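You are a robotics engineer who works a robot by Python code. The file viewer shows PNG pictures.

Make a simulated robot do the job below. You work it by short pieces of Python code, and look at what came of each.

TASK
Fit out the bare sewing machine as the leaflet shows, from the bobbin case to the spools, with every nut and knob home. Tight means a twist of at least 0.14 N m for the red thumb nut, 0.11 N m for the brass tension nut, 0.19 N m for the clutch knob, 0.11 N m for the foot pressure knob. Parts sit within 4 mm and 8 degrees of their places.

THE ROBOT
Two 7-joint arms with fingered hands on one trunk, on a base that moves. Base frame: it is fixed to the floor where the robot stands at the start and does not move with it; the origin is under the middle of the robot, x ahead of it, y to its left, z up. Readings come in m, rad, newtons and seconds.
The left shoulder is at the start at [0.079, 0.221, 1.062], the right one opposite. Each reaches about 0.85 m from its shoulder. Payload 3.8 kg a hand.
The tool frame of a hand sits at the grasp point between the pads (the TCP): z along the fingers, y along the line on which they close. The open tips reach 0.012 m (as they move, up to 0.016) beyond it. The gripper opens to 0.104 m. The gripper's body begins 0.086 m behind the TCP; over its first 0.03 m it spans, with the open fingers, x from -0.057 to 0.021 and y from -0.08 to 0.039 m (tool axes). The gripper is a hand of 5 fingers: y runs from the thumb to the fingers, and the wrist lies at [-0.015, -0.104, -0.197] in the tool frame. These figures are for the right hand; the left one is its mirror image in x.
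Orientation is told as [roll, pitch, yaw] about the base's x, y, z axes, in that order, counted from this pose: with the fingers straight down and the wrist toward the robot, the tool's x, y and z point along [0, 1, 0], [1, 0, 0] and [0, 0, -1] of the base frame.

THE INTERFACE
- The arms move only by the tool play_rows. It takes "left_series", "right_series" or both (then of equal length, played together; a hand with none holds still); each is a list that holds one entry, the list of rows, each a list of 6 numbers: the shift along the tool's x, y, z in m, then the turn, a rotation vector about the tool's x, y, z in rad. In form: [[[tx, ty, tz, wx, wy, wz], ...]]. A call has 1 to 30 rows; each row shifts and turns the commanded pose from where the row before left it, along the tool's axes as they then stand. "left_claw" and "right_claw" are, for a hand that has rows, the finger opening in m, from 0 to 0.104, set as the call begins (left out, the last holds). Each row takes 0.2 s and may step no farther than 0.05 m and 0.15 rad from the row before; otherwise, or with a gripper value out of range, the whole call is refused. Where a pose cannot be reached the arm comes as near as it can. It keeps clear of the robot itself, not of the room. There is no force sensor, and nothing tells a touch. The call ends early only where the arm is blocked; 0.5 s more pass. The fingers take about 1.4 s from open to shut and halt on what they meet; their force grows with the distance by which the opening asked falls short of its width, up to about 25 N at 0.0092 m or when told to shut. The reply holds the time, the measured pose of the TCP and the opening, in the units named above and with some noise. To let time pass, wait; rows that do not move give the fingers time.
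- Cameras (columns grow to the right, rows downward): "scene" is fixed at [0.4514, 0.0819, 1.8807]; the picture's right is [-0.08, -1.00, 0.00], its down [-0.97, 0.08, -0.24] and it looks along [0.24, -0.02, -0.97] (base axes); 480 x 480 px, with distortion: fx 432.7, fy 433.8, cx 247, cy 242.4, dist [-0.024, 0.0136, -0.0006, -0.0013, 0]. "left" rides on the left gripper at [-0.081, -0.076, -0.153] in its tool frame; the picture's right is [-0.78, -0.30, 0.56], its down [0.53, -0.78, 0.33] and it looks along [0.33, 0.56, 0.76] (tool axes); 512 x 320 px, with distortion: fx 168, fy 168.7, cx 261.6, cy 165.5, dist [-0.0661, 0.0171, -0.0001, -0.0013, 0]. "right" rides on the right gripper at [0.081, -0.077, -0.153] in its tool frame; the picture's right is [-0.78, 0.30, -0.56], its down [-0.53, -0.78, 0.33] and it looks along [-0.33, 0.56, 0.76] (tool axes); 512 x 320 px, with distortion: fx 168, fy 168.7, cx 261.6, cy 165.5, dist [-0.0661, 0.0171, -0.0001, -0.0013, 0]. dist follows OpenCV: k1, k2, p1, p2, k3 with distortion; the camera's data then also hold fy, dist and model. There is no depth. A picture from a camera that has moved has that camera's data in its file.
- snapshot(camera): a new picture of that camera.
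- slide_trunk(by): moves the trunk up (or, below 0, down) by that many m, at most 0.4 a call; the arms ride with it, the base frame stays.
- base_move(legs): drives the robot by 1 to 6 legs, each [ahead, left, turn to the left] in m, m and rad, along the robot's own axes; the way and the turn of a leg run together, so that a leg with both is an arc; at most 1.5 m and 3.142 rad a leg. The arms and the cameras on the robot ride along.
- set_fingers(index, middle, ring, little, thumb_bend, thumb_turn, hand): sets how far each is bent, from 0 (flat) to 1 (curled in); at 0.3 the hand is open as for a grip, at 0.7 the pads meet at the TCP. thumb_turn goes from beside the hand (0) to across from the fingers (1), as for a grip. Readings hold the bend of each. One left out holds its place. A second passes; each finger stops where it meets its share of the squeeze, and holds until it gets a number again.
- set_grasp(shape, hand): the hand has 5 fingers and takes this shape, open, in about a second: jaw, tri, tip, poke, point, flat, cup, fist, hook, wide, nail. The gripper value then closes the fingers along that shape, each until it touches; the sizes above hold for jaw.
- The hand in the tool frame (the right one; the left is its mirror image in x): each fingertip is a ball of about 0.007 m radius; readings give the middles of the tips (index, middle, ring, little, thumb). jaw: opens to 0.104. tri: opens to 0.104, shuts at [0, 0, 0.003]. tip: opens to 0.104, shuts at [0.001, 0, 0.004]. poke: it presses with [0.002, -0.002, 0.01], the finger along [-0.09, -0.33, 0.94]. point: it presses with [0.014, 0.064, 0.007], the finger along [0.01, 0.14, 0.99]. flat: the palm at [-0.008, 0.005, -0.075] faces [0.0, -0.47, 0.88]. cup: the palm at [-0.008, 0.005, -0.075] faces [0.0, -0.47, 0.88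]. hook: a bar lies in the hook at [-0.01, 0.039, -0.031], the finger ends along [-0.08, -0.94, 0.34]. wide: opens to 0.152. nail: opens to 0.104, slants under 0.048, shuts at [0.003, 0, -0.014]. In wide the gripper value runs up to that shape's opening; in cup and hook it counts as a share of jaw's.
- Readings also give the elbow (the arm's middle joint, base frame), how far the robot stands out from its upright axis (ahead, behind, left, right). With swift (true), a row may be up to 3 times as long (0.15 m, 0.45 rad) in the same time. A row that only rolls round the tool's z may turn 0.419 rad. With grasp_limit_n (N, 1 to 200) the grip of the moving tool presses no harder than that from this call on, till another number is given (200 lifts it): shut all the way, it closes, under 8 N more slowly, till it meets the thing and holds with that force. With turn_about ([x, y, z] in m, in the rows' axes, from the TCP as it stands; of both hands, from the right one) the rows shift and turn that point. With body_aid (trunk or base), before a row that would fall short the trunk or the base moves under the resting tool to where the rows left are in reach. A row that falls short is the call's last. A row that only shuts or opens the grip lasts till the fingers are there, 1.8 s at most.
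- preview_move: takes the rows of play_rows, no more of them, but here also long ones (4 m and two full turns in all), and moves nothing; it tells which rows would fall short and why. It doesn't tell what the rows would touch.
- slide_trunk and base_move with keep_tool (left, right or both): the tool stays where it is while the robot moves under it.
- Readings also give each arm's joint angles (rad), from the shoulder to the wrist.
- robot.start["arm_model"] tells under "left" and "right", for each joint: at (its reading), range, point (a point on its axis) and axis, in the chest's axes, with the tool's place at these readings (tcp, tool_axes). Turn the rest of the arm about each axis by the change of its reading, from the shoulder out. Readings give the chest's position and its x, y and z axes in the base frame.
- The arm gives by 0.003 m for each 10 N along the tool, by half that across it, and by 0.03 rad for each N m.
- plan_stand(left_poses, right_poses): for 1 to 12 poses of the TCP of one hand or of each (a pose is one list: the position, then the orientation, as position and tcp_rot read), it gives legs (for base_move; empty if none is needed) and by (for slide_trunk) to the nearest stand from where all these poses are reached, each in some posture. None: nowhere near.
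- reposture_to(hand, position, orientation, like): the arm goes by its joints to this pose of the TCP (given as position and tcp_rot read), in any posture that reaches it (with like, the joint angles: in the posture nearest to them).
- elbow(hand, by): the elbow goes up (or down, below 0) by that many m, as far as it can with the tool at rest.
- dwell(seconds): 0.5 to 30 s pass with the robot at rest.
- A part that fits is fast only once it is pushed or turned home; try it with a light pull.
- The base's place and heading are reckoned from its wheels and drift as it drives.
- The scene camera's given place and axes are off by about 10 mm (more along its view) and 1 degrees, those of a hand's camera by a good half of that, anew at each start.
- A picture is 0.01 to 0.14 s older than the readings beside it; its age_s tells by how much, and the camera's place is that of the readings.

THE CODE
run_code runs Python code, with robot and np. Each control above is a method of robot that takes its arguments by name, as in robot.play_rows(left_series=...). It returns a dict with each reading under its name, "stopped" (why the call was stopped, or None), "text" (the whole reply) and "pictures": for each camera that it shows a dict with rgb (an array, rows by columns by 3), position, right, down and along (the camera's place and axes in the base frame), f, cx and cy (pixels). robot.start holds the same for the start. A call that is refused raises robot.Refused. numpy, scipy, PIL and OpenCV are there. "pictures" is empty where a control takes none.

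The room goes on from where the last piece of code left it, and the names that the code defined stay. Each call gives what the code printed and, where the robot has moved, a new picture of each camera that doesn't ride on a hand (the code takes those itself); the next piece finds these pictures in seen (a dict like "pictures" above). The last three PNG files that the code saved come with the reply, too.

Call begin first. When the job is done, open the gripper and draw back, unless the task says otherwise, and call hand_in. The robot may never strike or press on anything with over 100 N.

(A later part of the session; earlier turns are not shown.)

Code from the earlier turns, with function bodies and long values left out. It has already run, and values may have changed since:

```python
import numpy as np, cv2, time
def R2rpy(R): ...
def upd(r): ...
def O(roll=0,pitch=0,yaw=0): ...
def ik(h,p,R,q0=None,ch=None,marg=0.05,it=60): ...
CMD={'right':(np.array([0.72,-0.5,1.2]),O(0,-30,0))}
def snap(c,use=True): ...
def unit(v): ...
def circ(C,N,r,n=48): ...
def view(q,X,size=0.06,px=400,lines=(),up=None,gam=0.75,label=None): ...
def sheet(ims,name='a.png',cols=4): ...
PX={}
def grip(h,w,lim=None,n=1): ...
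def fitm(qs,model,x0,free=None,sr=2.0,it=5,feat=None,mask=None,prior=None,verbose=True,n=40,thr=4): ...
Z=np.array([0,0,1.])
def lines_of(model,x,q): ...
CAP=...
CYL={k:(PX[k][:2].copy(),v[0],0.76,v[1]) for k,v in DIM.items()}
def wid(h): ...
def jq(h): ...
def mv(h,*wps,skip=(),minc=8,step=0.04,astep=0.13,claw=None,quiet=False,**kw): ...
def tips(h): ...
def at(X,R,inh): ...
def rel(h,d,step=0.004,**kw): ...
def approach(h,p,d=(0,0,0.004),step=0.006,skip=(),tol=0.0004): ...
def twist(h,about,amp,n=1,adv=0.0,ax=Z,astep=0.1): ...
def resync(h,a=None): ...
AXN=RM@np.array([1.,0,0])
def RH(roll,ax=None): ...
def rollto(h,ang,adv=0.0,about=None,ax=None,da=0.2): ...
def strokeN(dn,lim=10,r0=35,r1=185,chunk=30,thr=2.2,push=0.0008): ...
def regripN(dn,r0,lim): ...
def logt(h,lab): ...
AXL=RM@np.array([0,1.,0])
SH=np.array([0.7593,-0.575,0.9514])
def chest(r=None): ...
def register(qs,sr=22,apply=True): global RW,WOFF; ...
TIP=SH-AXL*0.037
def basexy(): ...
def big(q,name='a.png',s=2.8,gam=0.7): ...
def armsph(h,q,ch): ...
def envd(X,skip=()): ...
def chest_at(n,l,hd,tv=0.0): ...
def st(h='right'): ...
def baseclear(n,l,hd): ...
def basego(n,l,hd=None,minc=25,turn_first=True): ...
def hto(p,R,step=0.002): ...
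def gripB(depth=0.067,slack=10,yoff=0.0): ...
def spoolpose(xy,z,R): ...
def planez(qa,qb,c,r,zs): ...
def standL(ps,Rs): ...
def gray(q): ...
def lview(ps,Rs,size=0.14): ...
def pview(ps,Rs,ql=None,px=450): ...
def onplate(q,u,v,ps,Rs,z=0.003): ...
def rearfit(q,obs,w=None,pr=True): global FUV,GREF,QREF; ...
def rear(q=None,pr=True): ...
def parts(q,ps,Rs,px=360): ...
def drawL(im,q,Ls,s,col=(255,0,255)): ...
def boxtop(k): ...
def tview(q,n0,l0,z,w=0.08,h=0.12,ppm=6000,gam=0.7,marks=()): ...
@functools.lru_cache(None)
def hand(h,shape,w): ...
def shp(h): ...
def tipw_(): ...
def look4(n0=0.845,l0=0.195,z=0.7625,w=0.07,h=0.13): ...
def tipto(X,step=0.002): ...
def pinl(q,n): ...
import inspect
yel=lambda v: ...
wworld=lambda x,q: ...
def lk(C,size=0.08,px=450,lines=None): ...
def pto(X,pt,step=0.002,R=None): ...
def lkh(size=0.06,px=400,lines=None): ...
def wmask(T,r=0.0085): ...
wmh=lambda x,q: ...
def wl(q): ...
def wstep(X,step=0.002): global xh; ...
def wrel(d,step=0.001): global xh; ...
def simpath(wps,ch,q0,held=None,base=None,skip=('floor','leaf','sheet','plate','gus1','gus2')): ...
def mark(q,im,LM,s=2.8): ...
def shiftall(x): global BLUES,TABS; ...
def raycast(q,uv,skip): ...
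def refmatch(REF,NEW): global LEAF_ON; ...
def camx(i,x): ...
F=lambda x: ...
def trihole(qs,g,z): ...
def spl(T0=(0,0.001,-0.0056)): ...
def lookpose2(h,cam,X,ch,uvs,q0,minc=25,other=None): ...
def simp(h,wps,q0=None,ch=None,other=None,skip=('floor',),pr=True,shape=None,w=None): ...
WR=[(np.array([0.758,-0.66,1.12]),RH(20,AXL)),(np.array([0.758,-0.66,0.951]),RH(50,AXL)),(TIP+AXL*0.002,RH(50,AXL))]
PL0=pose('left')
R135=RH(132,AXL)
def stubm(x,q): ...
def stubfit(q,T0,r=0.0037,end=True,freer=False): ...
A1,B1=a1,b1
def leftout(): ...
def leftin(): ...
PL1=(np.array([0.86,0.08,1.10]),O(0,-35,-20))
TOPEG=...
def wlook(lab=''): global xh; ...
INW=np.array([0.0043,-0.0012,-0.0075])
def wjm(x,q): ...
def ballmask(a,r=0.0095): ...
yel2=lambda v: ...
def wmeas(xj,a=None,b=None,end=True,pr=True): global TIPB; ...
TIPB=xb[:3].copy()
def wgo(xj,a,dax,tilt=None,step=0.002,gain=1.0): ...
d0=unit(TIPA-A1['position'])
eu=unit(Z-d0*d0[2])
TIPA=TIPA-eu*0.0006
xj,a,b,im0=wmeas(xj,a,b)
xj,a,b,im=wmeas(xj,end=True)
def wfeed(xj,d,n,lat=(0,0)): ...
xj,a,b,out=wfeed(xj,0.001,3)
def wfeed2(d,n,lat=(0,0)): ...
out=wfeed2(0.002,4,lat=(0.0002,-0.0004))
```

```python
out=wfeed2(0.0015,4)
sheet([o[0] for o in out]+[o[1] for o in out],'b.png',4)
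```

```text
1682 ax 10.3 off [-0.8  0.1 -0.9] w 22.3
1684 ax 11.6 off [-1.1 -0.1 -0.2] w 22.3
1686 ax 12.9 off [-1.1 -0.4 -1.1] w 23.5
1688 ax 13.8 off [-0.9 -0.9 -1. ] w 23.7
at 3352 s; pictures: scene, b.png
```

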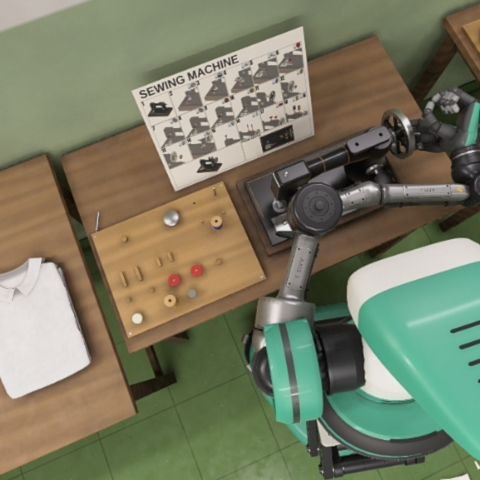

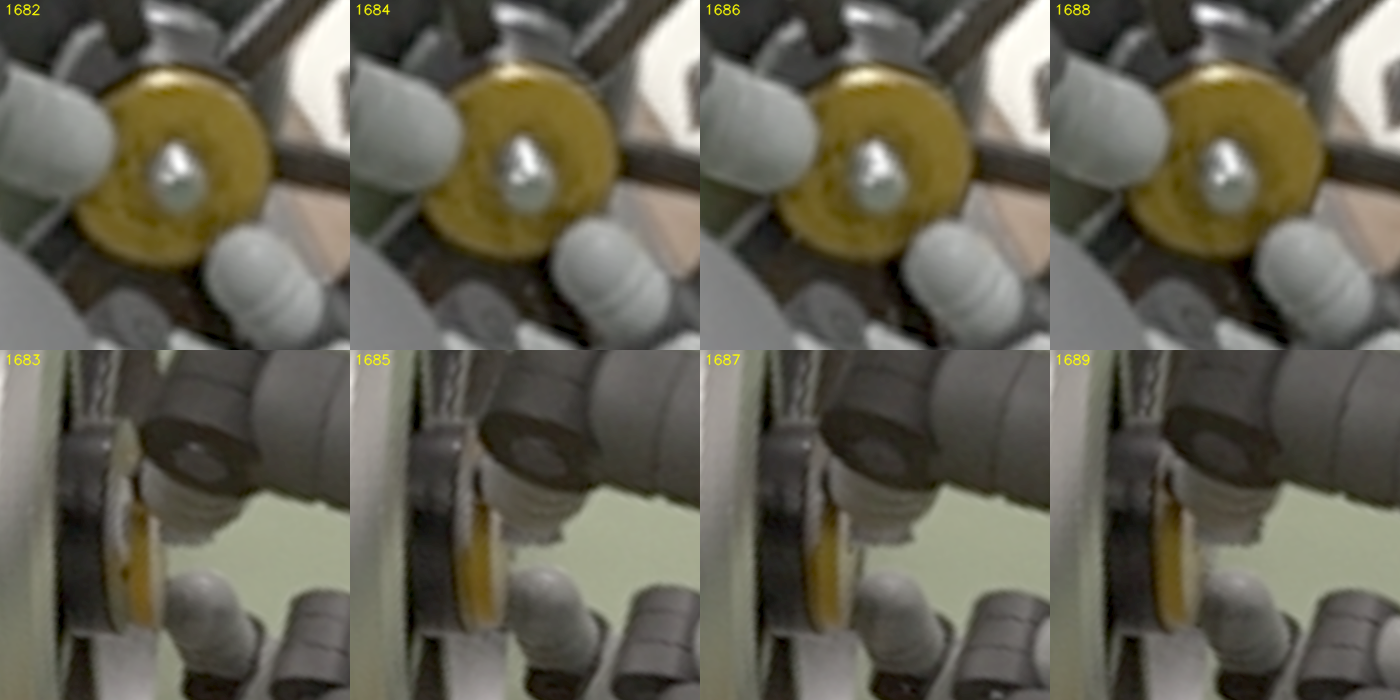

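```python
p,R=CMD['right']; hto(p-AXL*0.001,R,0.001); grip('right',0.036,200)
p,R=CMD['right']; hto(p-AXL*0.03,R,0.004); upd(robot.dwell(seconds=2))
a=snap('right'); b=snap('left',False)
sheet([view(a,TIPA+AXL*0.01,0.06,600,gam=0.6),view(b,TIP+AXL*0.01,0.06,600,gam=0.6)],'b.png',2)
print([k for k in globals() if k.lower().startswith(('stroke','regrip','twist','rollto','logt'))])
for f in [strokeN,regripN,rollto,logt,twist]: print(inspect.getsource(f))
```

```text
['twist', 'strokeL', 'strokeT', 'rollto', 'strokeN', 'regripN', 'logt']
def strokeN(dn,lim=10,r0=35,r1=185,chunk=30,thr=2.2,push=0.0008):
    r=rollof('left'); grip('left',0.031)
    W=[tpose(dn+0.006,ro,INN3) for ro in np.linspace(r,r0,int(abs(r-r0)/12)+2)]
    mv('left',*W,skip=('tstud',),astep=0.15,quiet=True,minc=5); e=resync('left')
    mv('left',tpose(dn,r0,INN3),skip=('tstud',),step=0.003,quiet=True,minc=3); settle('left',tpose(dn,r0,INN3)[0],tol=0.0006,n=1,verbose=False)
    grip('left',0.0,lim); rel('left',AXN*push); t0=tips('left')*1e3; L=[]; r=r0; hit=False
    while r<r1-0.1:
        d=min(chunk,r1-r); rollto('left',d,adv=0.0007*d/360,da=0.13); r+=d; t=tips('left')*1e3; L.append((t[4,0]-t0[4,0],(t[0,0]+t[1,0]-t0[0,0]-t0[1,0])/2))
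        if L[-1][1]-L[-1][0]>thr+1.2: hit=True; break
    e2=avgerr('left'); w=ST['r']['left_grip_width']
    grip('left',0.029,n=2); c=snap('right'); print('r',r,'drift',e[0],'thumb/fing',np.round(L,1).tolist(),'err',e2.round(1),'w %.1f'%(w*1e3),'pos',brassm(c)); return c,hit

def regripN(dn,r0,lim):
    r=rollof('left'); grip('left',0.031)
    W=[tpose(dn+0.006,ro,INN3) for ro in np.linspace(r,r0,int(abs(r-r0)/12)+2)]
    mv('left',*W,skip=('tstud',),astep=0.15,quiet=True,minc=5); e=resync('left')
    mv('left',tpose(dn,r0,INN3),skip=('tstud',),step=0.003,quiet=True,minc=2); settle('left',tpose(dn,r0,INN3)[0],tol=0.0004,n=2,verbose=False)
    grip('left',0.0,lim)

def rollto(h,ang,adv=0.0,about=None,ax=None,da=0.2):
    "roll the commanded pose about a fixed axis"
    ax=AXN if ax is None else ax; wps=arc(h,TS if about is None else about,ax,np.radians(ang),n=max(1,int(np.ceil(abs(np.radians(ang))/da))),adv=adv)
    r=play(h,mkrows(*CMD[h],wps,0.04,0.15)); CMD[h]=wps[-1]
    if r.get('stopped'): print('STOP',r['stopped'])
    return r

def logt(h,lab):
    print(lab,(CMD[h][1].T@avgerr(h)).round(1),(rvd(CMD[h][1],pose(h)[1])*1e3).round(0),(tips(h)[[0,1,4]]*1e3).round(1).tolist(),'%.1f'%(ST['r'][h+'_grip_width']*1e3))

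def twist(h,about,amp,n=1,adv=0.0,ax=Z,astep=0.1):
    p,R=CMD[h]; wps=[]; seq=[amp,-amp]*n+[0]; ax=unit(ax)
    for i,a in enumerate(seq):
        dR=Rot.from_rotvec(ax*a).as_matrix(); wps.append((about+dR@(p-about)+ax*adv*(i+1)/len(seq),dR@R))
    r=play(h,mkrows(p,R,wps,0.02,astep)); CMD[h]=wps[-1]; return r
at 3359 s; pictures: scene, b.png
```

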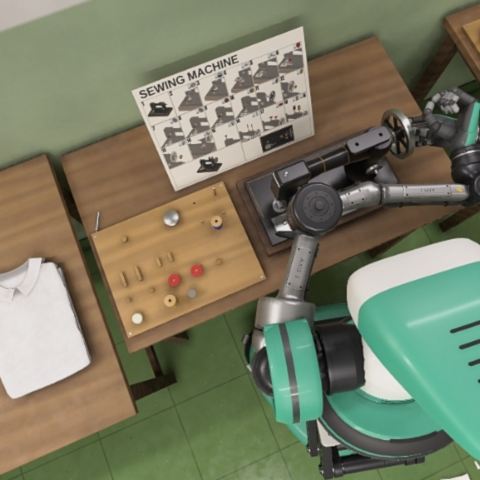

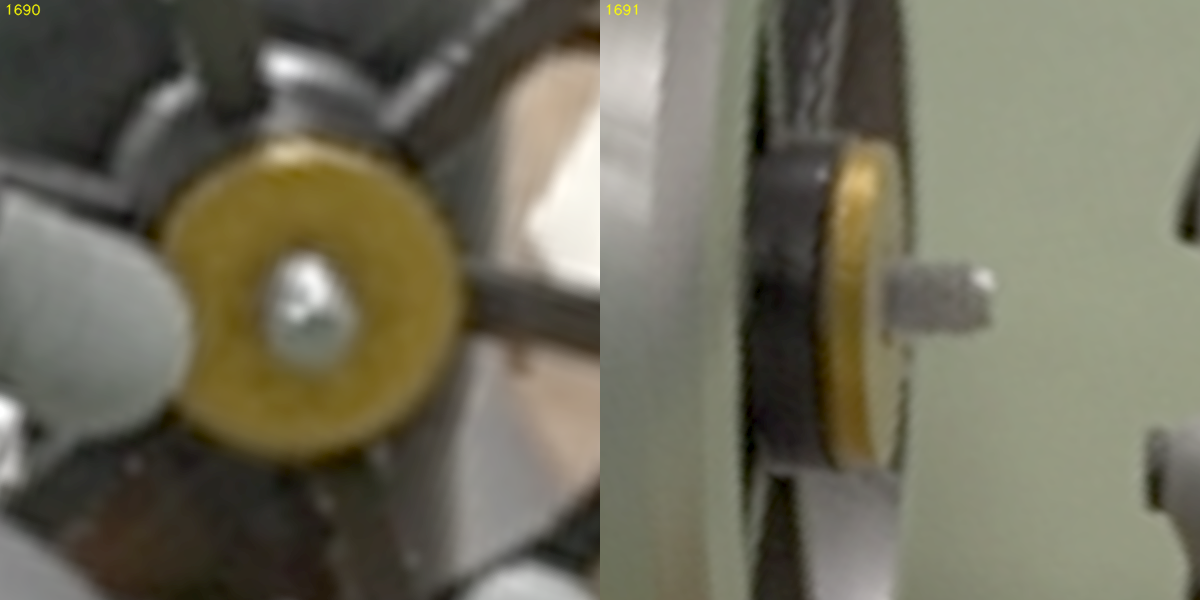

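```python
AW,BW=a,b
CAP['washerM']=(SH-AXL*0.023,SH-AXL*0.026,0.016)
mv('right',(at(TIP-AXL*0.05,R135,INW),R135),(at(TIP-AXL*0.05,RH(90,AXL),INW),RH(90,AXL)),WR[1],step=0.02,skip=('shaft2',))
leftout(); mv('left',PL1,quiet=True)
mv('right',WR[0],TOPEG[1],step=0.03); st('right')
KN=np.array(PX['clutch'][:3]); print(KN,CYL['clutch'])
for B in [(0.27,-0.30,0),(0.27,-0.30,10),(0.266,-0.228,0),(0.27,-0.20,5),(0.25,-0.15,0)]:
    ch=chest_at(*B,0.15)
    for yaw in (25,40):
        q,e=ik('right',KN-Z*0.003,O(0,0,yaw),[1.7,0.0,-1.5,1.3,1.0,-1.1,0.8],ch,marg=0.08); X,a_,N,pts=armsph('right',q,ch); D=envd(X,('floor','clutch','board')); c=sorted((round(float((d-a_).min())*1e3),k_,N[(d-a_).argmin()]) for k_,d in D.items())[:3]
        print(B,yaw,round(e,4),q.round(2),pts[3].round(2),c)
```

```text
mv right (22.2, 'washerM', 'index') (69.4, 'thumb', 'index')
[ 0.891 -0.079  1.098] [  0.  -34.7 -34.8] [ 0.3   1.25  0.58  1.98  1.54 -1.02 -0.04] elb [0.51 0.16 0.99] [(134, 'shirt', 'arm'), (134, 'side', 'arm')] 1.0726
mv right (39.8, 'shaft2', 'thumb') (475.1, 'index', 'cam')
[ 0.749 -0.45   1.129] [ 45.1 -25.   15. ] [ 1.36  0.78 -0.59  1.96  1.68 -0.98  0.58] elb [ 0.44 -0.78  0.99] [(115, 'top', 'little'), (129, 'pillar', 'little')] 1.0725
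[ 0.8413 -0.0241  0.7888] (array([ 0.8413, -0.0241]), 0.02, 0.76, 0.79)
(0.27, -0.3, 0) 25 0.0533 [ 1.53 -0.32 -1.44  0.84  0.73 -1.14  0.91] [ 0.61 -0.4   0.99] [(6, 'table', 'index'), (11, 'head', 'arm'), (24, 'leaf', 'ring')]
(0.27, -0.3, 0) 40 0.0099 [ 1.58 -0.32 -1.49  0.84  0.96 -0.96  0.58] [ 0.61 -0.4   1.  ] [(12, 'head', 'arm'), (15, 'table', 'mid'), (37, 'tnut', 'arm')]
(0.27, -0.3, 10) 25 0.0 [ 1.64 -0.1  -1.58  1.08  0.85 -1.14  1.07] [ 0.66 -0.4   1.01] [(7, 'head', 'arm'), (15, 'table', 'mid'), (25, 'tnut', 'arm')]
(0.27, -0.3, 10) 40 0.0002 [ 1.63 -0.04 -1.55  1.11  0.96 -1.01  0.77] [ 0.66 -0.41  1.01] [(-8, 'head', 'arm'), (13, 'hstud', 'arm'), (15, 'table', 'mid')]
(0.266, -0.228, 0) 25 0.0002 [ 1.63 -0.11 -1.58  1.15  0.88 -1.1   0.98] [ 0.63 -0.39  1.01] [(15, 'table', 'mid'), (22, 'head', 'arm'), (36, 'tnut', 'arm')]
(0.266, -0.228, 0) 40 0.0001 [ 1.62 -0.07 -1.55  1.15  1.01 -0.97  0.65] [ 0.63 -0.4   1.01] [(7, 'head', 'arm'), (15, 'table', 'mid'), (30, 'tnut', 'arm')]
(0.27, -0.2, 5) 25 0.0 [ 1.64  0.13 -1.59  1.41  0.84 -1.15  1.08] [ 0.66 -0.4   1.01] [(5, 'head', 'arm'), (15, 'table', 'mid'), (23, 'tnut', 'arm')]
(0.27, -0.2, 5) 40 0.0002 [ 1.62  0.18 -1.56  1.4   0.96 -1.01  0.75] [ 0.66 -0.41  1.01] [(-7, 'head', 'arm'), (15, 'hstud', 'arm'), (15, 'table', 'index')]
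(0.25, -0.15, 0) 25 0.0002 [ 1.63  0.14 -1.57  1.38  0.88 -1.09  0.95] [ 0.62 -0.38  1.01] [(15, 'table', 'mid'), (27, 'head', 'arm'), (41, 'tnut', 'arm')]
(0.25, -0.15, 0) 40 0.0 [ 1.61  0.18 -1.54  1.36  1.03 -0.96  0.6 ] [ 0.62 -0.39  1.  ] [(14, 'head', 'arm'), (15, 'table', 'index'), (36, 'tnut', 'arm')]
at 3377 s; pictures: scene
```

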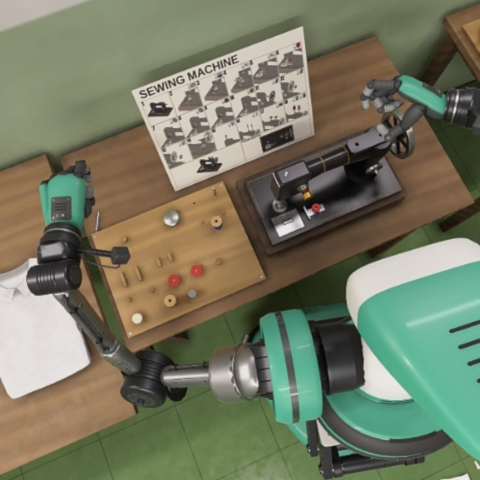

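```python
for B in [(0.25,-0.15,0),(0.25,-0.08,0),(0.24,-0.08,-10),(0.25,-0.02,-10),(0.25,-0.12,-15)]:
  for tv in (0.15,0.23):
    ch=chest_at(*B,tv); out=[]
    for yaw in (10,25):
        q,e=ik('right',KN-Z*0.003,O(0,0,yaw),[1.7,0.0,-1.5,1.3,1.0,-1.1,0.8],ch,marg=0.08); X,a_,N,pts=armsph('right',q,ch); D=envd(X,('floor','clutch','board','table')); c=sorted((round(float((d-a_).min())*1e3),k_,N[(d-a_).argmin()]) for k_,d in D.items())[:2]
        print(B,tv,baseclear(*B)[0],yaw,round(e,4),q.round(2),pts[3].round(2),c)
```

```text
(0.25, -0.15, 0) 0.15 (105, 'sideleg') 10 0.0 [ 1.64  0.07 -1.59  1.35  0.8  -1.24  1.24] [ 0.62 -0.36  1.01] [(41, 'head', 'arm'), (45, 'apron', 'mid')]
(0.25, -0.15, 0) 0.15 (105, 'sideleg') 25 0.0002 [ 1.63  0.14 -1.57  1.38  0.88 -1.09  0.95] [ 0.62 -0.38  1.01] [(27, 'head', 'arm'), (41, 'tnut', 'arm')]
(0.25, -0.15, 0) 0.23 (105, 'sideleg') 10 0.0002 [ 1.43 -0.03 -1.7   1.06  0.76 -1.02  1.21] [ 0.58 -0.33  1.07] [(45, 'apron', 'mid'), (50, 'leaf', 'ring')]
(0.25, -0.15, 0) 0.23 (105, 'sideleg') 25 0.0001 [ 1.42  0.03 -1.68  1.09  0.86 -0.87  0.9 ] [ 0.58 -0.35  1.06] [(45, 'apron', 'mid'), (46, 'leaf', 'little')]
(0.25, -0.08, 0) 0.15 (44, 'sideleg') 10 0.0 [ 1.64  0.3  -1.59  1.56  0.8  -1.23  1.22] [ 0.61 -0.36  1.01] [(44, 'head', 'arm'), (45, 'apron', 'mid')]
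(0.25, -0.08, 0) 0.15 (44, 'sideleg') 25 0.0 [ 1.63  0.36 -1.57  1.57  0.89 -1.07  0.92] [ 0.61 -0.38  1.01] [(34, 'head', 'arm'), (45, 'apron', 'mid')]
(0.25, -0.08, 0) 0.23 (44, 'sideleg') 10 0.0002 [ 1.43  0.21 -1.7   1.3   0.73 -1.02  1.21] [ 0.58 -0.33  1.07] [(45, 'apron', 'mid'), (50, 'leaf', 'ring')]
(0.25, -0.08, 0) 0.23 (44, 'sideleg') 25 0.0001 [ 1.43  0.26 -1.68  1.31  0.85 -0.85  0.89] [ 0.58 -0.35  1.07] [(45, 'apron', 'index'), (46, 'leaf', 'little')]
(0.24, -0.08, -10) 0.15 (55, 'sideleg') 10 0.0 [ 1.64  0.01 -1.59  1.29  0.85 -1.15  1.08] [ 0.57 -0.34  1.01] [(45, 'apron', 'mid'), (50, 'leaf', 'ring')]
(0.24, -0.08, -10) 0.15 (55, 'sideleg') 25 0.0001 [ 1.62  0.07 -1.56  1.3   0.96 -1.01  0.76] [ 0.57 -0.35  1.01] [(45, 'apron', 'mid'), (46, 'leaf', 'little')]
(0.24, -0.08, -10) 0.23 (55, 'sideleg') 10 0.0001 [ 1.42 -0.09 -1.7   0.99  0.82 -0.92  1.03] [ 0.53 -0.3   1.07] [(45, 'apron', 'mid'), (50, 'leaf', 'ring')]
(0.24, -0.08, -10) 0.23 (55, 'sideleg') 25 0.0001 [ 1.41 -0.04 -1.66  0.99  0.97 -0.79  0.66] [ 0.53 -0.31  1.06] [(45, 'apron', 'mid'), (46, 'leaf', 'little')]
(0.25, -0.02, -10) 0.15 (-3, 'sideleg') 10 0.0 [ 1.64  0.22 -1.59  1.49  0.84 -1.15  1.07] [ 0.57 -0.34  1.01] [(45, 'apron', 'mid'), (50, 'leaf', 'ring')]
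(0.25, -0.02, -10) 0.15 (-3, 'sideleg') 25 0.0 [ 1.62  0.27 -1.55  1.48  0.96 -1.01  0.74] [ 0.56 -0.35  1.01] [(45, 'apron', 'index'), (46, 'leaf', 'little')]
(0.25, -0.02, -10) 0.23 (-3, 'sideleg') 10 0.0001 [ 1.43  0.12 -1.7   1.23  0.79 -0.93  1.05] [ 0.54 -0.3   1.07] [(45, 'apron', 'mid'), (50, 'leaf', 'ring')]
(0.25, -0.02, -10) 0.23 (-3, 'sideleg') 25 0.0001 [ 1.42  0.17 -1.66  1.21  0.95 -0.79  0.67] [ 0.53 -0.31  1.06] [(45, 'apron', 'index'), (46, 'leaf', 'little')]
(0.25, -0.12, -15) 0.15 (91, 'legFL') 10 0.0 [ 1.63 -0.24 -1.6   1.09  0.86 -1.13  1.04] [ 0.56 -0.33  1.01] [(45, 'apron', 'mid'), (50, 'leaf', 'ring')]
(0.25, -0.12, -15) 0.15 (91, 'legFL') 25 0.0 [ 1.62 -0.18 -1.57  1.11  0.97 -1.    0.73] [ 0.56 -0.35  1.01] [(45, 'apron', 'mid'), (46, 'leaf', 'little')]
(0.25, -0.12, -15) 0.23 (91, 'legFL') 10 0.0057 [ 1.32 -0.32 -1.57  0.8   0.7  -0.94  0.92] [ 0.51 -0.29  1.05] [(46, 'apron', 'mid'), (50, 'peg2', 'little')]
(0.25, -0.12, -15) 0.23 (91, 'legFL') 25 0.0 [ 1.38 -0.31 -1.67  0.75  1.01 -0.77  0.58] [ 0.52 -0.3   1.06] [(45, 'apron', 'index'), (46, 'leaf', 'little')]
at 3377 s; pictures: none, as the robot has not moved
```

```python
basego(0.255,-0.125,None,minc=40)
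x=register([snap('left',False),snap('right',False)])
for h in CMD: resync(h)
upd(robot.set_grasp(shape='tri',hand='right')); grip('right',0.06,200)
Rk=O(0,0,20); KQ=[]
W=[(np.array([0.78,-0.08,1.05]),O(10,-10,20)),(np.array([0.83,-0.03,0.90]),Rk)]
simp('right',W+[(KN-Z*0.003,Rk)]); mv('right',*W,step=0.03); st('right')
for d in ([0.03,-0.04,0.07],[-0.035,-0.01,0.06],[0,0,0.035]):
    mv('right',(KN+d,Rk),step=0.015,quiet=True,minc=3); grip('right',0.06); KQ.append(snap('right'))
print([q['nm'] for q in KQ]); st('right')
b=snap('left'); 
sheet([view(q,KN-Z*0.004,0.07,400,[circ(KN-Z*0.001,Z,0.021),circ(KN-Z*0.011,Z,0.021)],gam=0.9) for q in KQ+[b]],'b.png',4)
```

```text
base clr (69, 'shirt:left')
None [ 0.256 -0.119 -0.271]
reg [0.69 0.36 0.37] n [109, 21] med px 0.03 nuis [-0.1  0.2 -0.6 -0.7  0.3  0.3  0.1 -0.2 -1.   0.   0.4 -1.1]
[ 0.78 -0.08  1.05] [ 10. -10.  20.] e 0.0000 dq 0.08 [ 1.85  0.15 -1.15  1.66  1.12 -1.33  0.91] elb [ 0.55 -0.45  1.09] (106, 'hstud') chest 114 other 999
[ 0.83 -0.03  0.9 ] [ 0.  0. 20.] e 0.0000 dq 0.07 [ 1.76 -0.16 -1.41  1.24  1.01 -1.25  0.81] elb [ 0.57 -0.36  1.05] (97, 'head') chest 97 other 999
[ 0.841 -0.024  0.786] [ 0.  0. 20.] e 0.0000 dq 0.03 [ 1.59 -0.2  -1.55  1.12  0.89 -1.06  0.84] elb [ 0.56 -0.34  1.  ] (-15, 'clutch') chest 99 other 999
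mv right (97.4, 'head', 'arm') (199.2, 'cam', 'cam')
[ 0.83  -0.031  0.9  ] [ 0.2  0.  19.8] [ 1.9  -0.15 -1.56  1.24  1.17 -1.14  0.87] elb [ 0.57 -0.36  1.09] [(100, 'clutch', 'mid'), (109, 'pin2', 'little')] 1.072
[40, 48, 34]
[ 0.842 -0.025  0.824] [ 0.2 -0.1 19.8] [ 1.74 -0.19 -1.6   1.15  1.03 -1.06  0.87] elb [ 0.57 -0.35  1.04] [(24, 'clutch', 'mid'), (40, 'board', 'mid')] 1.0722
at 3390 s; pictures: scene, b.png
```

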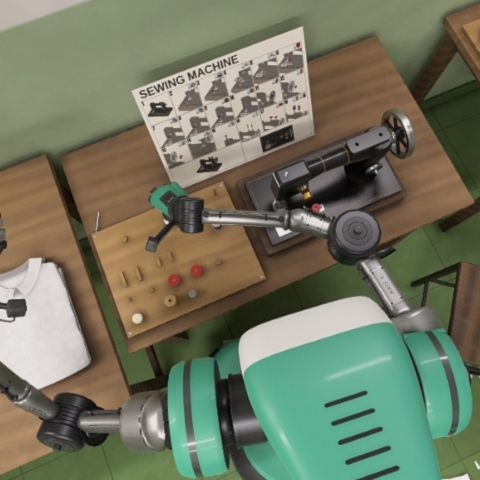

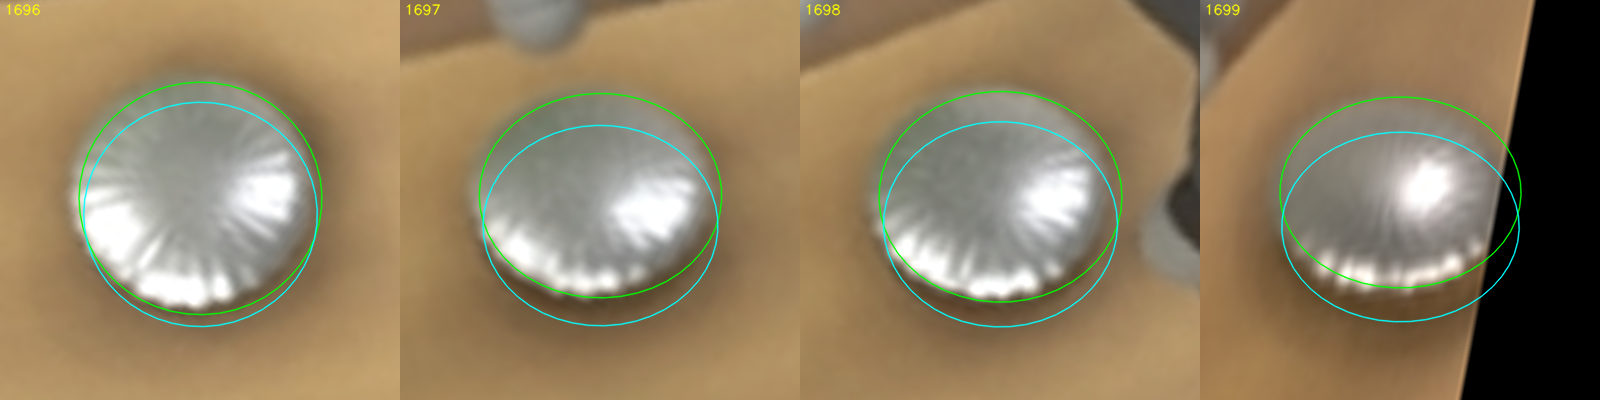

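```python
grey=lambda v:(v[...,2]/(v[...,0]+1))*200
ringm=lambda x,q:[(circ(x[:3],Z,x[3],60),'hull',1)]
xk=np.r_[KN+[0,0.001,-0.001],0.0207]
for k in range(2): xk=fitm(KQ,ringm,xk,feat=grey,sr=2)
L=lookpose2('left',[0.80,0.15,0.835],KN,chest(),[(380,160),(400,230),(420,100),(440,170),(380,270)],jq('left'),minc=20,other=armsph('right',jq('right'),chest())[:2])
L=sorted(L,key=lambda t:np.abs(t[5]-jq('left')).sum())
for t in L[:6]: print(t[0],t[1],t[2],t[3].round(2),np.degrees(R2rpy(t[4])).round(0),t[5].round(2))
print(jq('left'))
sheet([view(q,KN-Z*0.004,0.07,400,lines_of(ringm,xk,q),gam=0.9) for q in KQ],'b.png',3)
```

```text
fit [ 0.8431 -0.0229  0.7865  0.021 ] n 183 med px 0.18
fit [ 0.8431 -0.0229  0.7864  0.021 ] n 183 med px 0.19
[ 0.204  1.038  1.009  1.904  1.405 -1.326 -0.175]
at 3390 s; pictures: b.png
```

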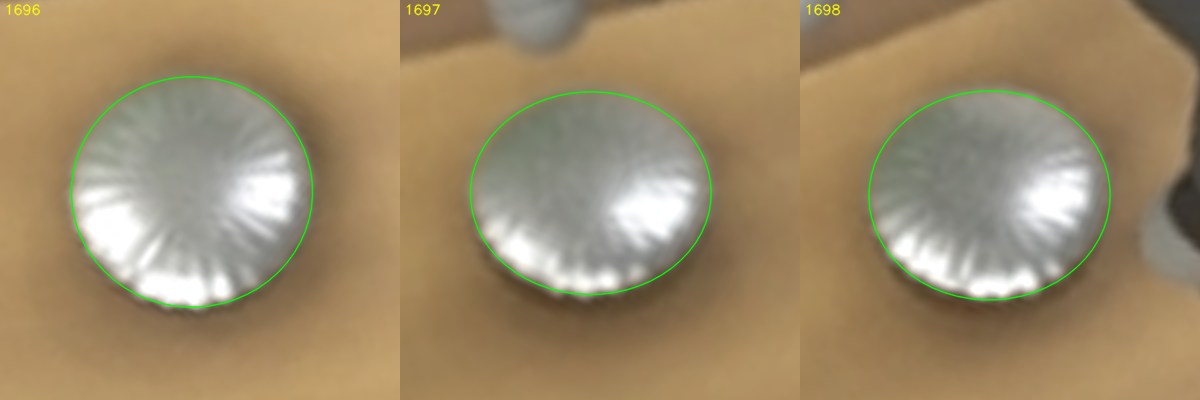

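```python
ims=[]; KT=xk[:3].copy(); TPk=np.array([0.0,0.0003,0.0037])
grip('right',0.056)
a=approach('right',at(np.r_[KT[:2],0.7826],Rk,TPk),d=(0,0,0.008),tol=0.0004); print((tips('right')[[0,1,4]]*1e3).round(1).tolist(),(a['vp']-CMD['right'][0])*1e3); ims.append(view(a,KT,0.08,400,gam=0.9))
grip('right',0.0,10); grip('right',0.0,10,2); a=snap('right'); print(wid('right'),(tips('right')[[0,1,4]]*1e3).round(1).tolist()); ims.append(view(a,KT,0.08,400,gam=0.9))
xkh=np.r_[a['vR'].T@(KT-a['vp']),0,0,0.021]
ringh=lambda x,q:[(circ(q['vp']+q['vR']@x[:3],q['vR']@unit([x[3],x[4],1]),x[5],60),'hull',1)]
def klook(lab=''):
    global xkh
    a=snap('right'); T=tips('right')[[0,1,4]]; xkh=fitm([a],ringh,xkh,free=[0,1,3,4],feat=grey,mask=wmask(T,0.011),sr=2,verbose=False,prior=[1,1,1,.05,.05,1]); print(lab,a['id'],(xkh[:3]*1e3).round(1),xkh[3:5].round(3),'w %.1f'%(wid('right')*1e3),(T*1e3).round(1).tolist())
    ims.append(view(a,a['vp'],0.08,400,lines_of(ringh,xkh,a),gam=0.9)); return a
rel('right',[0,0,0.004],step=0.002); klook('4'); rel('right',[0,0,0.012],step=0.003); klook('16')
sheet(ims,'b.png',4)
```

```text
settle err mm [ 0.55 -0.07  0.28] nm 24 it 2
[[7.5, 34.8, 4.9], [-9.3, 35.3, 3.8], [0.0, -35.3, 3.1]] [ 0.6178 -0.7151  0.6227]
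0.0336 [[8.9, 23.3, 4.3], [-9.0, 23.7, 3.8], [-0.1, -25.7, 3.4]]
4 1706 [ 0.5 -0.6 -0.2] [-0.032  0.03 ] w 33.9 [[8.9, 23.3, 4.3], [-9.0, 23.7, 3.8], [-0.1, -25.7, 3.4]]
16 1707 [ 0.  -0.5 -0.2] [-0.003  0.027] w 34.2 [[7.8, 23.2, 3.6], [-8.4, 23.3, 4.8], [-0.1, -25.7, 3.4]]
at 3399 s; pictures: scene, b.png
```

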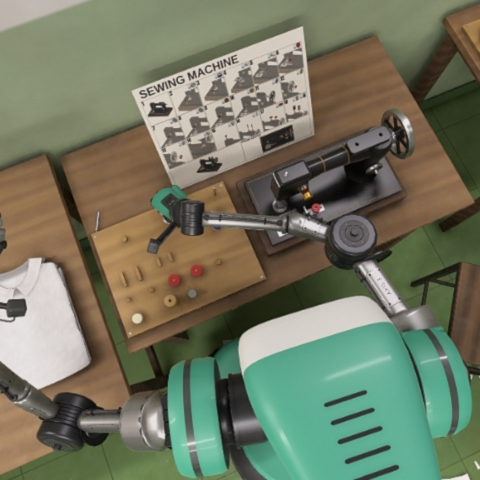

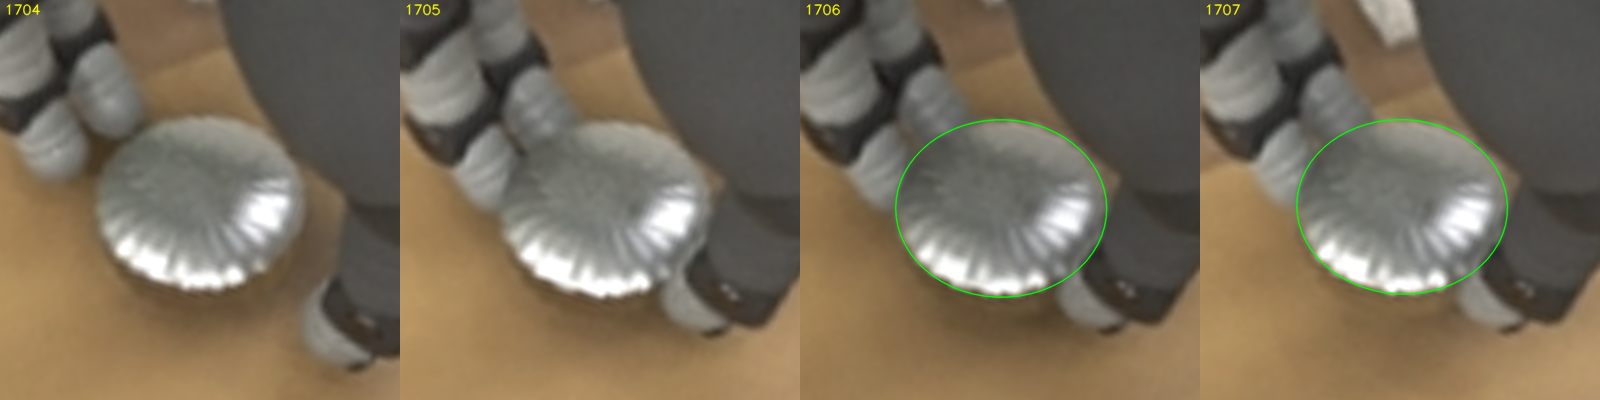

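```python
ims=[]; CYL.pop('clutch',None)
upd(robot.dwell(seconds=4)); klook('4s')
rel('right',[0,0,0.03],step=0.006); a=snap('right'); ims.append(view(a,np.r_[KT[:2],0.777],0.06,400))
Rv=O(75,-10,5)
W=[(np.array([0.81,-0.02,0.90]),O(20,0,18)),(np.array([0.78,0.02,0.95]),Rv)]
q_,w_,e_=simp('right',W)
L=lookpose2('left',[0.72,0.17,1.03],W[-1][0],chest(),[(380,160),(400,230),(420,100),(440,170),(380,270)],jq('left'),minc=35,other=armsph('right',q_,chest())[:2])
L=sorted(L,key=lambda t:np.abs(t[5]-jq('left')).sum())
for t in L[:4]: print(t[0],t[1],t[2],t[3].round(2),np.degrees(R2rpy(t[4])).round(0),t[5].round(2))
if L: simp('left',[(L[0][3],L[0][4])],other=armsph('right',q_,chest())[:2])
sheet(ims,'b.png',2)
```

```text
4s 1708 [ 0.  -0.4 -0.2] [-0.001  0.04 ] w 34.3 [[7.8, 23.2, 3.6], [-8.4, 23.3, 4.8], [-0.1, -25.7, 3.4]]
[ 0.81 -0.02  0.9 ] [20.  0. 18.] e 0.0000 dq 0.06 [ 1.67 -0.01 -1.35  1.39  1.12 -1.08  0.94] elb [ 0.56 -0.4   1.03] (60, 'board') chest 101 other 999
[0.78 0.02 0.95] [ 75. -10.   5.] e 0.0000 dq 0.05 [ 1.13  0.16 -1.14  1.68  0.86 -0.41  1.31] elb [ 0.49 -0.44  0.89] (42, 'head') chest 115 other 999
39 219 (420, 100) [0.63 0.05 0.91] [-50.  73.  25.] [-0.34  0.71  0.93  2.37  1.87 -1.79  1.83]
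66 205 (380, 270) [0.66 0.01 0.95] [ 47.  36. 173.] [ 0.19  1.08  0.51  2.32  2.07 -1.84 -2.65]
36 233 (380, 270) [ 0.67 -0.01  0.98] [  55.   19. -175.] [ 0.43  1.01  0.33  2.18  2.23 -1.84 -2.32]
36 228 (400, 230) [ 0.67 -0.01  1.  ] [  64.   31. -174.] [ 0.32  0.95  0.49  2.26  2.19 -1.81 -2.54]
[0.63  0.054 0.911] [-50.  73.  25.] e 0.0000 dq 0.09 [-0.18  0.61  0.88  2.37  1.81 -1.92  1.87] elb [0.37 0.27 0.85] (2, 'side') chest 199 other 96
at 3404 s; pictures: scene, b.png
```

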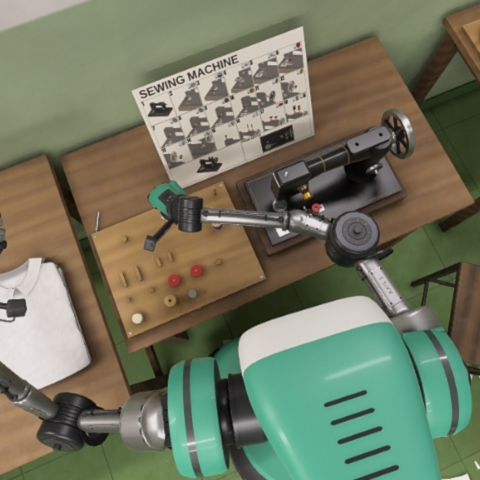

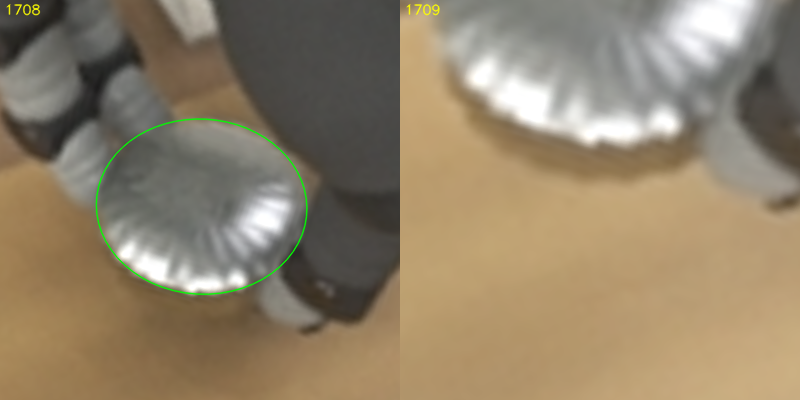

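```python
ims=[]
mv('right',(np.array([0.83,-0.03,0.92]),Rk),(np.array([0.78,-0.08,1.05]),O(10,-10,20)),(np.array([0.735,-0.27,1.13]),O(45,-25,15)),step=0.025,astep=0.1); klook('up'); st('right')
basego(0.27,-0.302,None,minc=40)
x=register([snap('left',False),snap('right',False)])
for h in CMD: resync(h)
print(basexy()); klook('drove')
mv('right',WR[0],WR[1],step=0.025,astep=0.1); klook('wr1')
KIN=np.array([0.0,-0.0005,0.0122])  # underside centre in the tool
mv('right',(at(TIPA-AXL*0.03,RH(90,AXL),KIN),RH(90,AXL)),(at(TIPA-AXL*0.03,R135,KIN),R135),step=0.02,astep=0.1,skip=('shaft2',)); a=klook('shaft'); st('right')
mv('left',PL0,quiet=True); leftin(); b=snap('left',False)
ims.append(view(b,TIP-AXL*0.025,0.09,400,gam=0.7)); sheet(ims,'b.png',5)
```

```text
mv right (61.2, 'board', 'index') (190.8, 'cam', 'cam')
up 1710 [-1.   0.5 -0.2] [-0.035  0.056] w 33.0 [[8.5, 21.9, 3.8], [-8.9, 22.9, 4.4], [-1.1, -26.1, 2.9]]
[ 0.736 -0.271  1.13 ] [ 45.1 -25.   15. ] [ 1.54  0.91 -0.81  1.96  1.82 -0.83  0.54] elb [ 0.4  -0.62  1.03] [(116, 'hstud', 'little'), (124, 'head', 'little')] 1.0714
base clr (67, 'shirt:left')
None [ 0.272 -0.304 -0.274]
reg [0.08 0.42 2.28] n [133, 55] med px 0.03 nuis [-0.1  0.2 -0.5  0.3  0.1  0.3  0.1 -0.2 -0.3  0.1  0.2 -1.8]
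(np.float64(0.272668183614864), np.float64(-0.3046909011884066), np.float64(-0.2713511413896902))
drove 1715 [-0.6  0.1 -0.2] [-0.043  0.052] w 33.5 [[8.5, 21.9, 3.8], [-8.9, 22.9, 4.4], [-0.1, -25.6, 3.2]]
mv right (39.7, 'shaft2', 'thumb') (481.9, 'index', 'cam')
wr1 1716 [ 0.4  4.4 -0.2] [0.031 0.048] w 33.2 [[8.5, 21.9, 3.8], [-8.9, 22.9, 4.4], [-0.1, -25.6, 3.2]]
mv right (42.6, 'washerM', 'mid') (704.1, 'thumb', 'cam')
shaft 1717 [-0.6  5.4 -0.2] [ 0.069 -0.208] w 33.1 [[8.5, 21.9, 3.8], [-8.9, 22.9, 4.4], [-0.1, -25.6, 3.2]]
[ 0.759 -0.654  0.953] [89.8 41.8 -0.8] [ 0.94  0.99 -0.47  1.5   2.13 -1.28  1.04] elb [ 0.35 -0.8   0.95] [(32, 'shaft2', 'index'), (42, 'washerM', 'index')] 1.0727
[ 0.769 -0.623  1.066] [ 89.   -5.8 -67.5] [ 1.93 -0.28 -1.62  1.41  0.08 -1.7   0.15] elb [ 0.64 -0.29  1.09] [(46, 'wheelM', 'thumb'), (80, 'head', 'arm')] 1.0704
at 3427 s; pictures: scene, b.png
```

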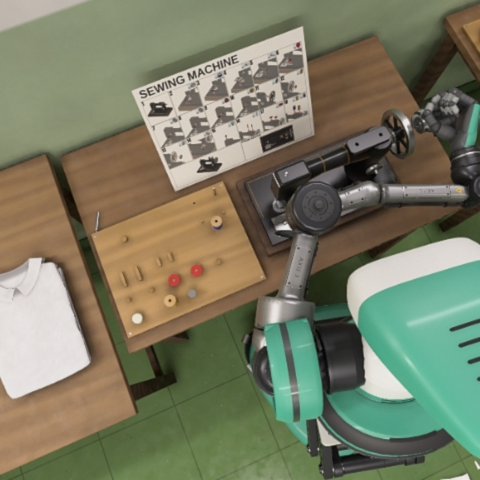

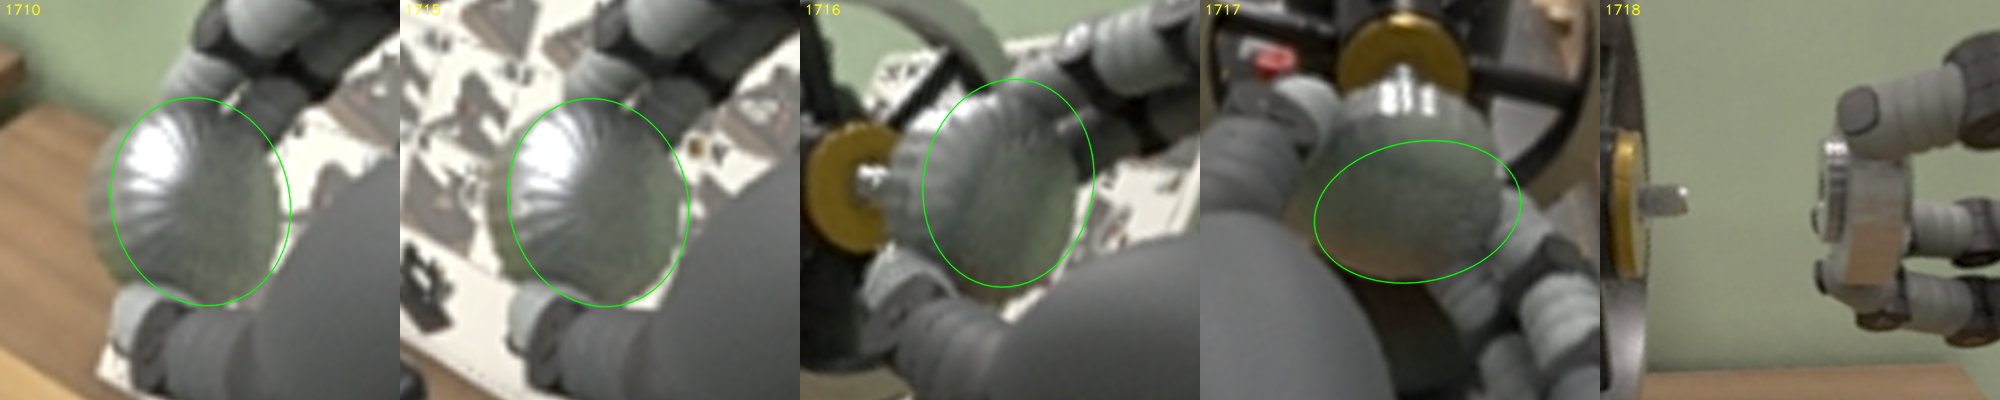

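```python
a=snap('right'); C=a['vp']+a['vR']@np.array([0,-0.0005,0.006])
sheet([view(b,C,0.07,800,gam=0.7),view(a,C,0.07,800,gam=0.7)],'b.png',2); big(b,'a.png')
```

```text
at 3427 s; pictures: b.png, a.png
```

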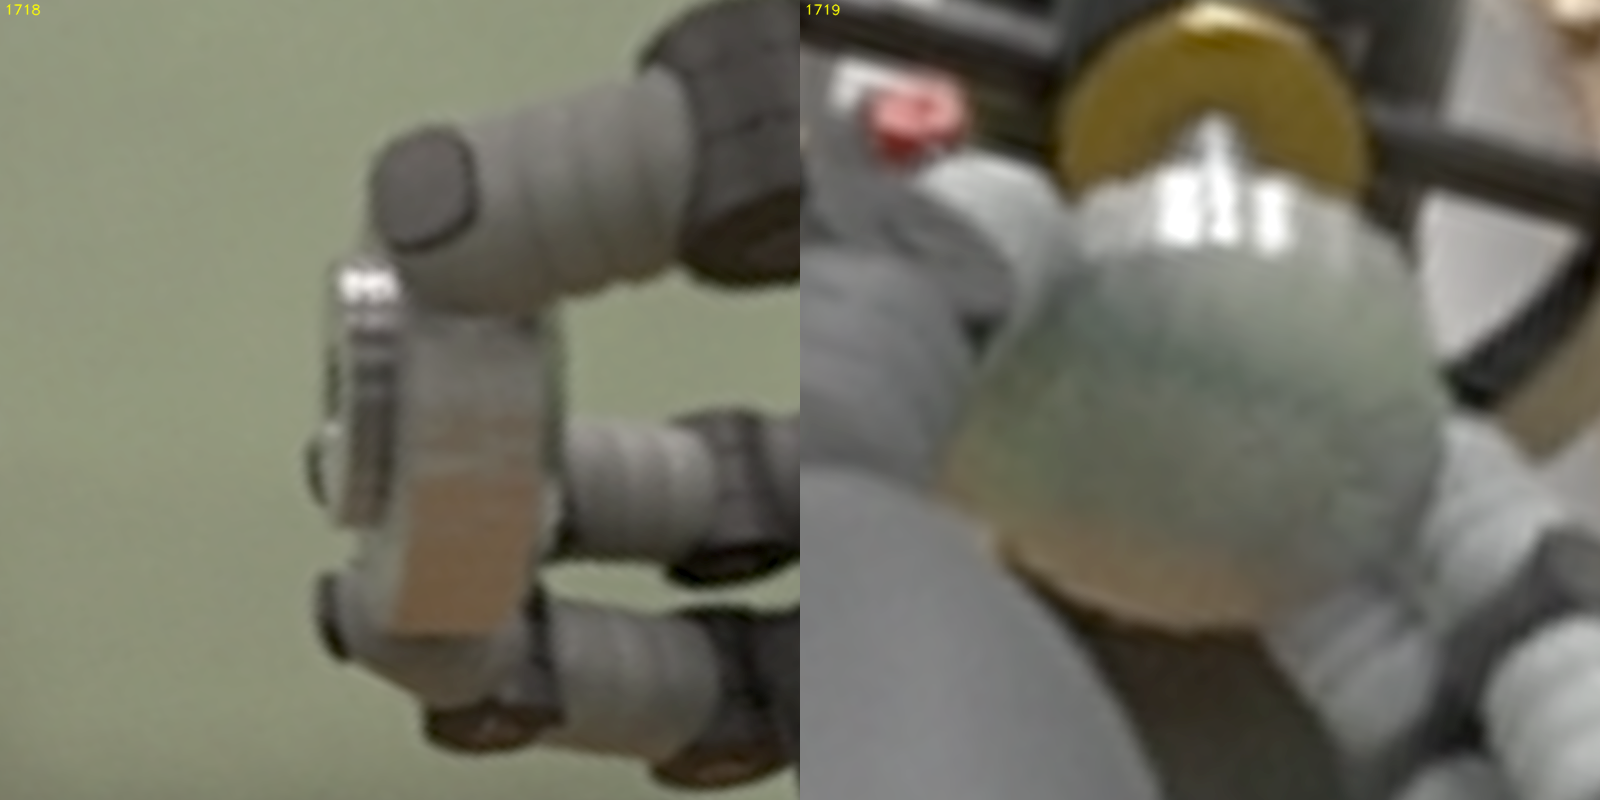

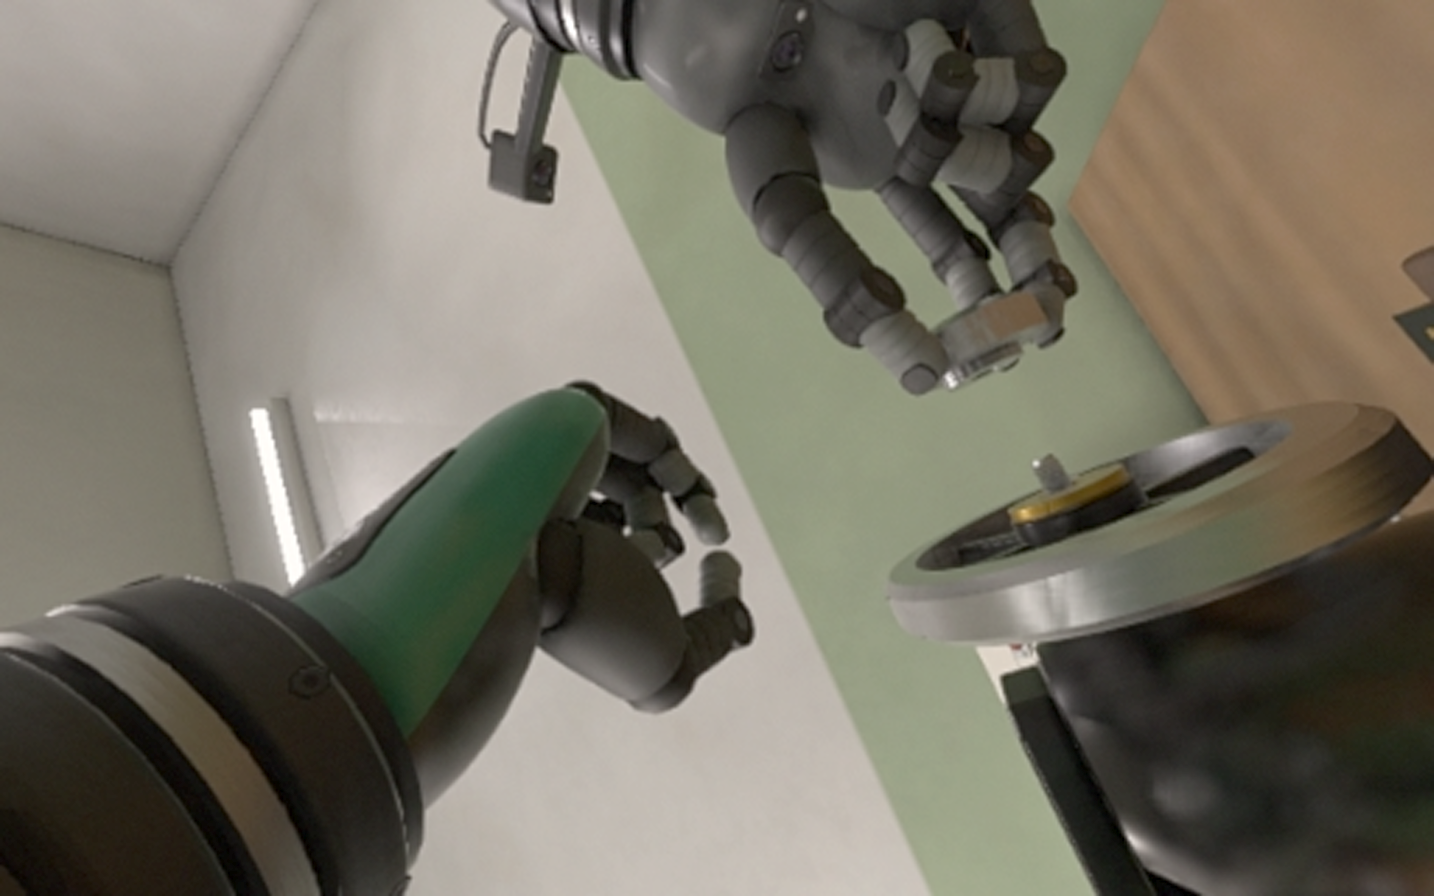

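```python
def knm(x,q):
    C=q['T']+x[0]*AXN+x[1]*AXL+x[2]*Z; z=unit(AXL+x[3]*AXN+x[4]*Z)
    return [(circ(C-z*0.0003,z,x[5],60),'hull',0),(circ(C-z*0.004,z,x[6],72),'hull',0),(circ(C-z*0.0125,z,x[6],72),'hull',0),(circ(C-z*0.0037,z,x[5],60),'all',0)]
mv('right',(at(TIPA-AXL*0.005,R135,KIN),R135),step=0.005,skip=('shaft2','washerM'),minc=3); grip('right',0.0,10)
def kpair(end=True):
    global TIPB
    a=snap('right'); b=snap('left',False); a['tips']=tips('right').copy(); a['T']=TIPA
    TIPB=stubfit(b,TIPB,r=0.00355,end=end)[:3]; b['T']=TIPB-AXL*0.0005; return a,b
def kpred(a):
    d=a['vp']+a['vR']@KIN-TIPA; z=a['vR'][:,2]; return np.array([d@AXN,d@AXL,d[2],z@AXN,z[2],0.0118,0.0208])
def kviews(x,a,b,px=500): return [view(a,TIPA-AXL*0.006,0.06,px,lines_of(knm,x,a)+[circ(TIPA,AXL,0.0035)],gam=0.7),view(b,TIP-AXL*0.006,0.06,px,lines_of(knm,x,b)+[circ(b['T'],AXL,0.0035)],gam=0.7),view(a,TIPA-AXL*0.006,0.06,px,gam=0.7),view(b,TIP-AXL*0.006,0.06,px,gam=0.7)]
a,b=kpair(); xkn=kpred(a); print((xkn*1e3).round(1),(TIPB-TIP)*1e3,a['nm']); sheet(kviews(xkn,a,b,600),'b.png',2)
```

```text
mv right (19.7, 'wheelM', 'index') (62.9, 'thumb', 'index')
[-0.7 -5.2  1.1  0.8 -1.4 11.8 20.8] [-0.021   0.5698  0.2536] 97
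at 3429 s; pictures: scene, b.png
```

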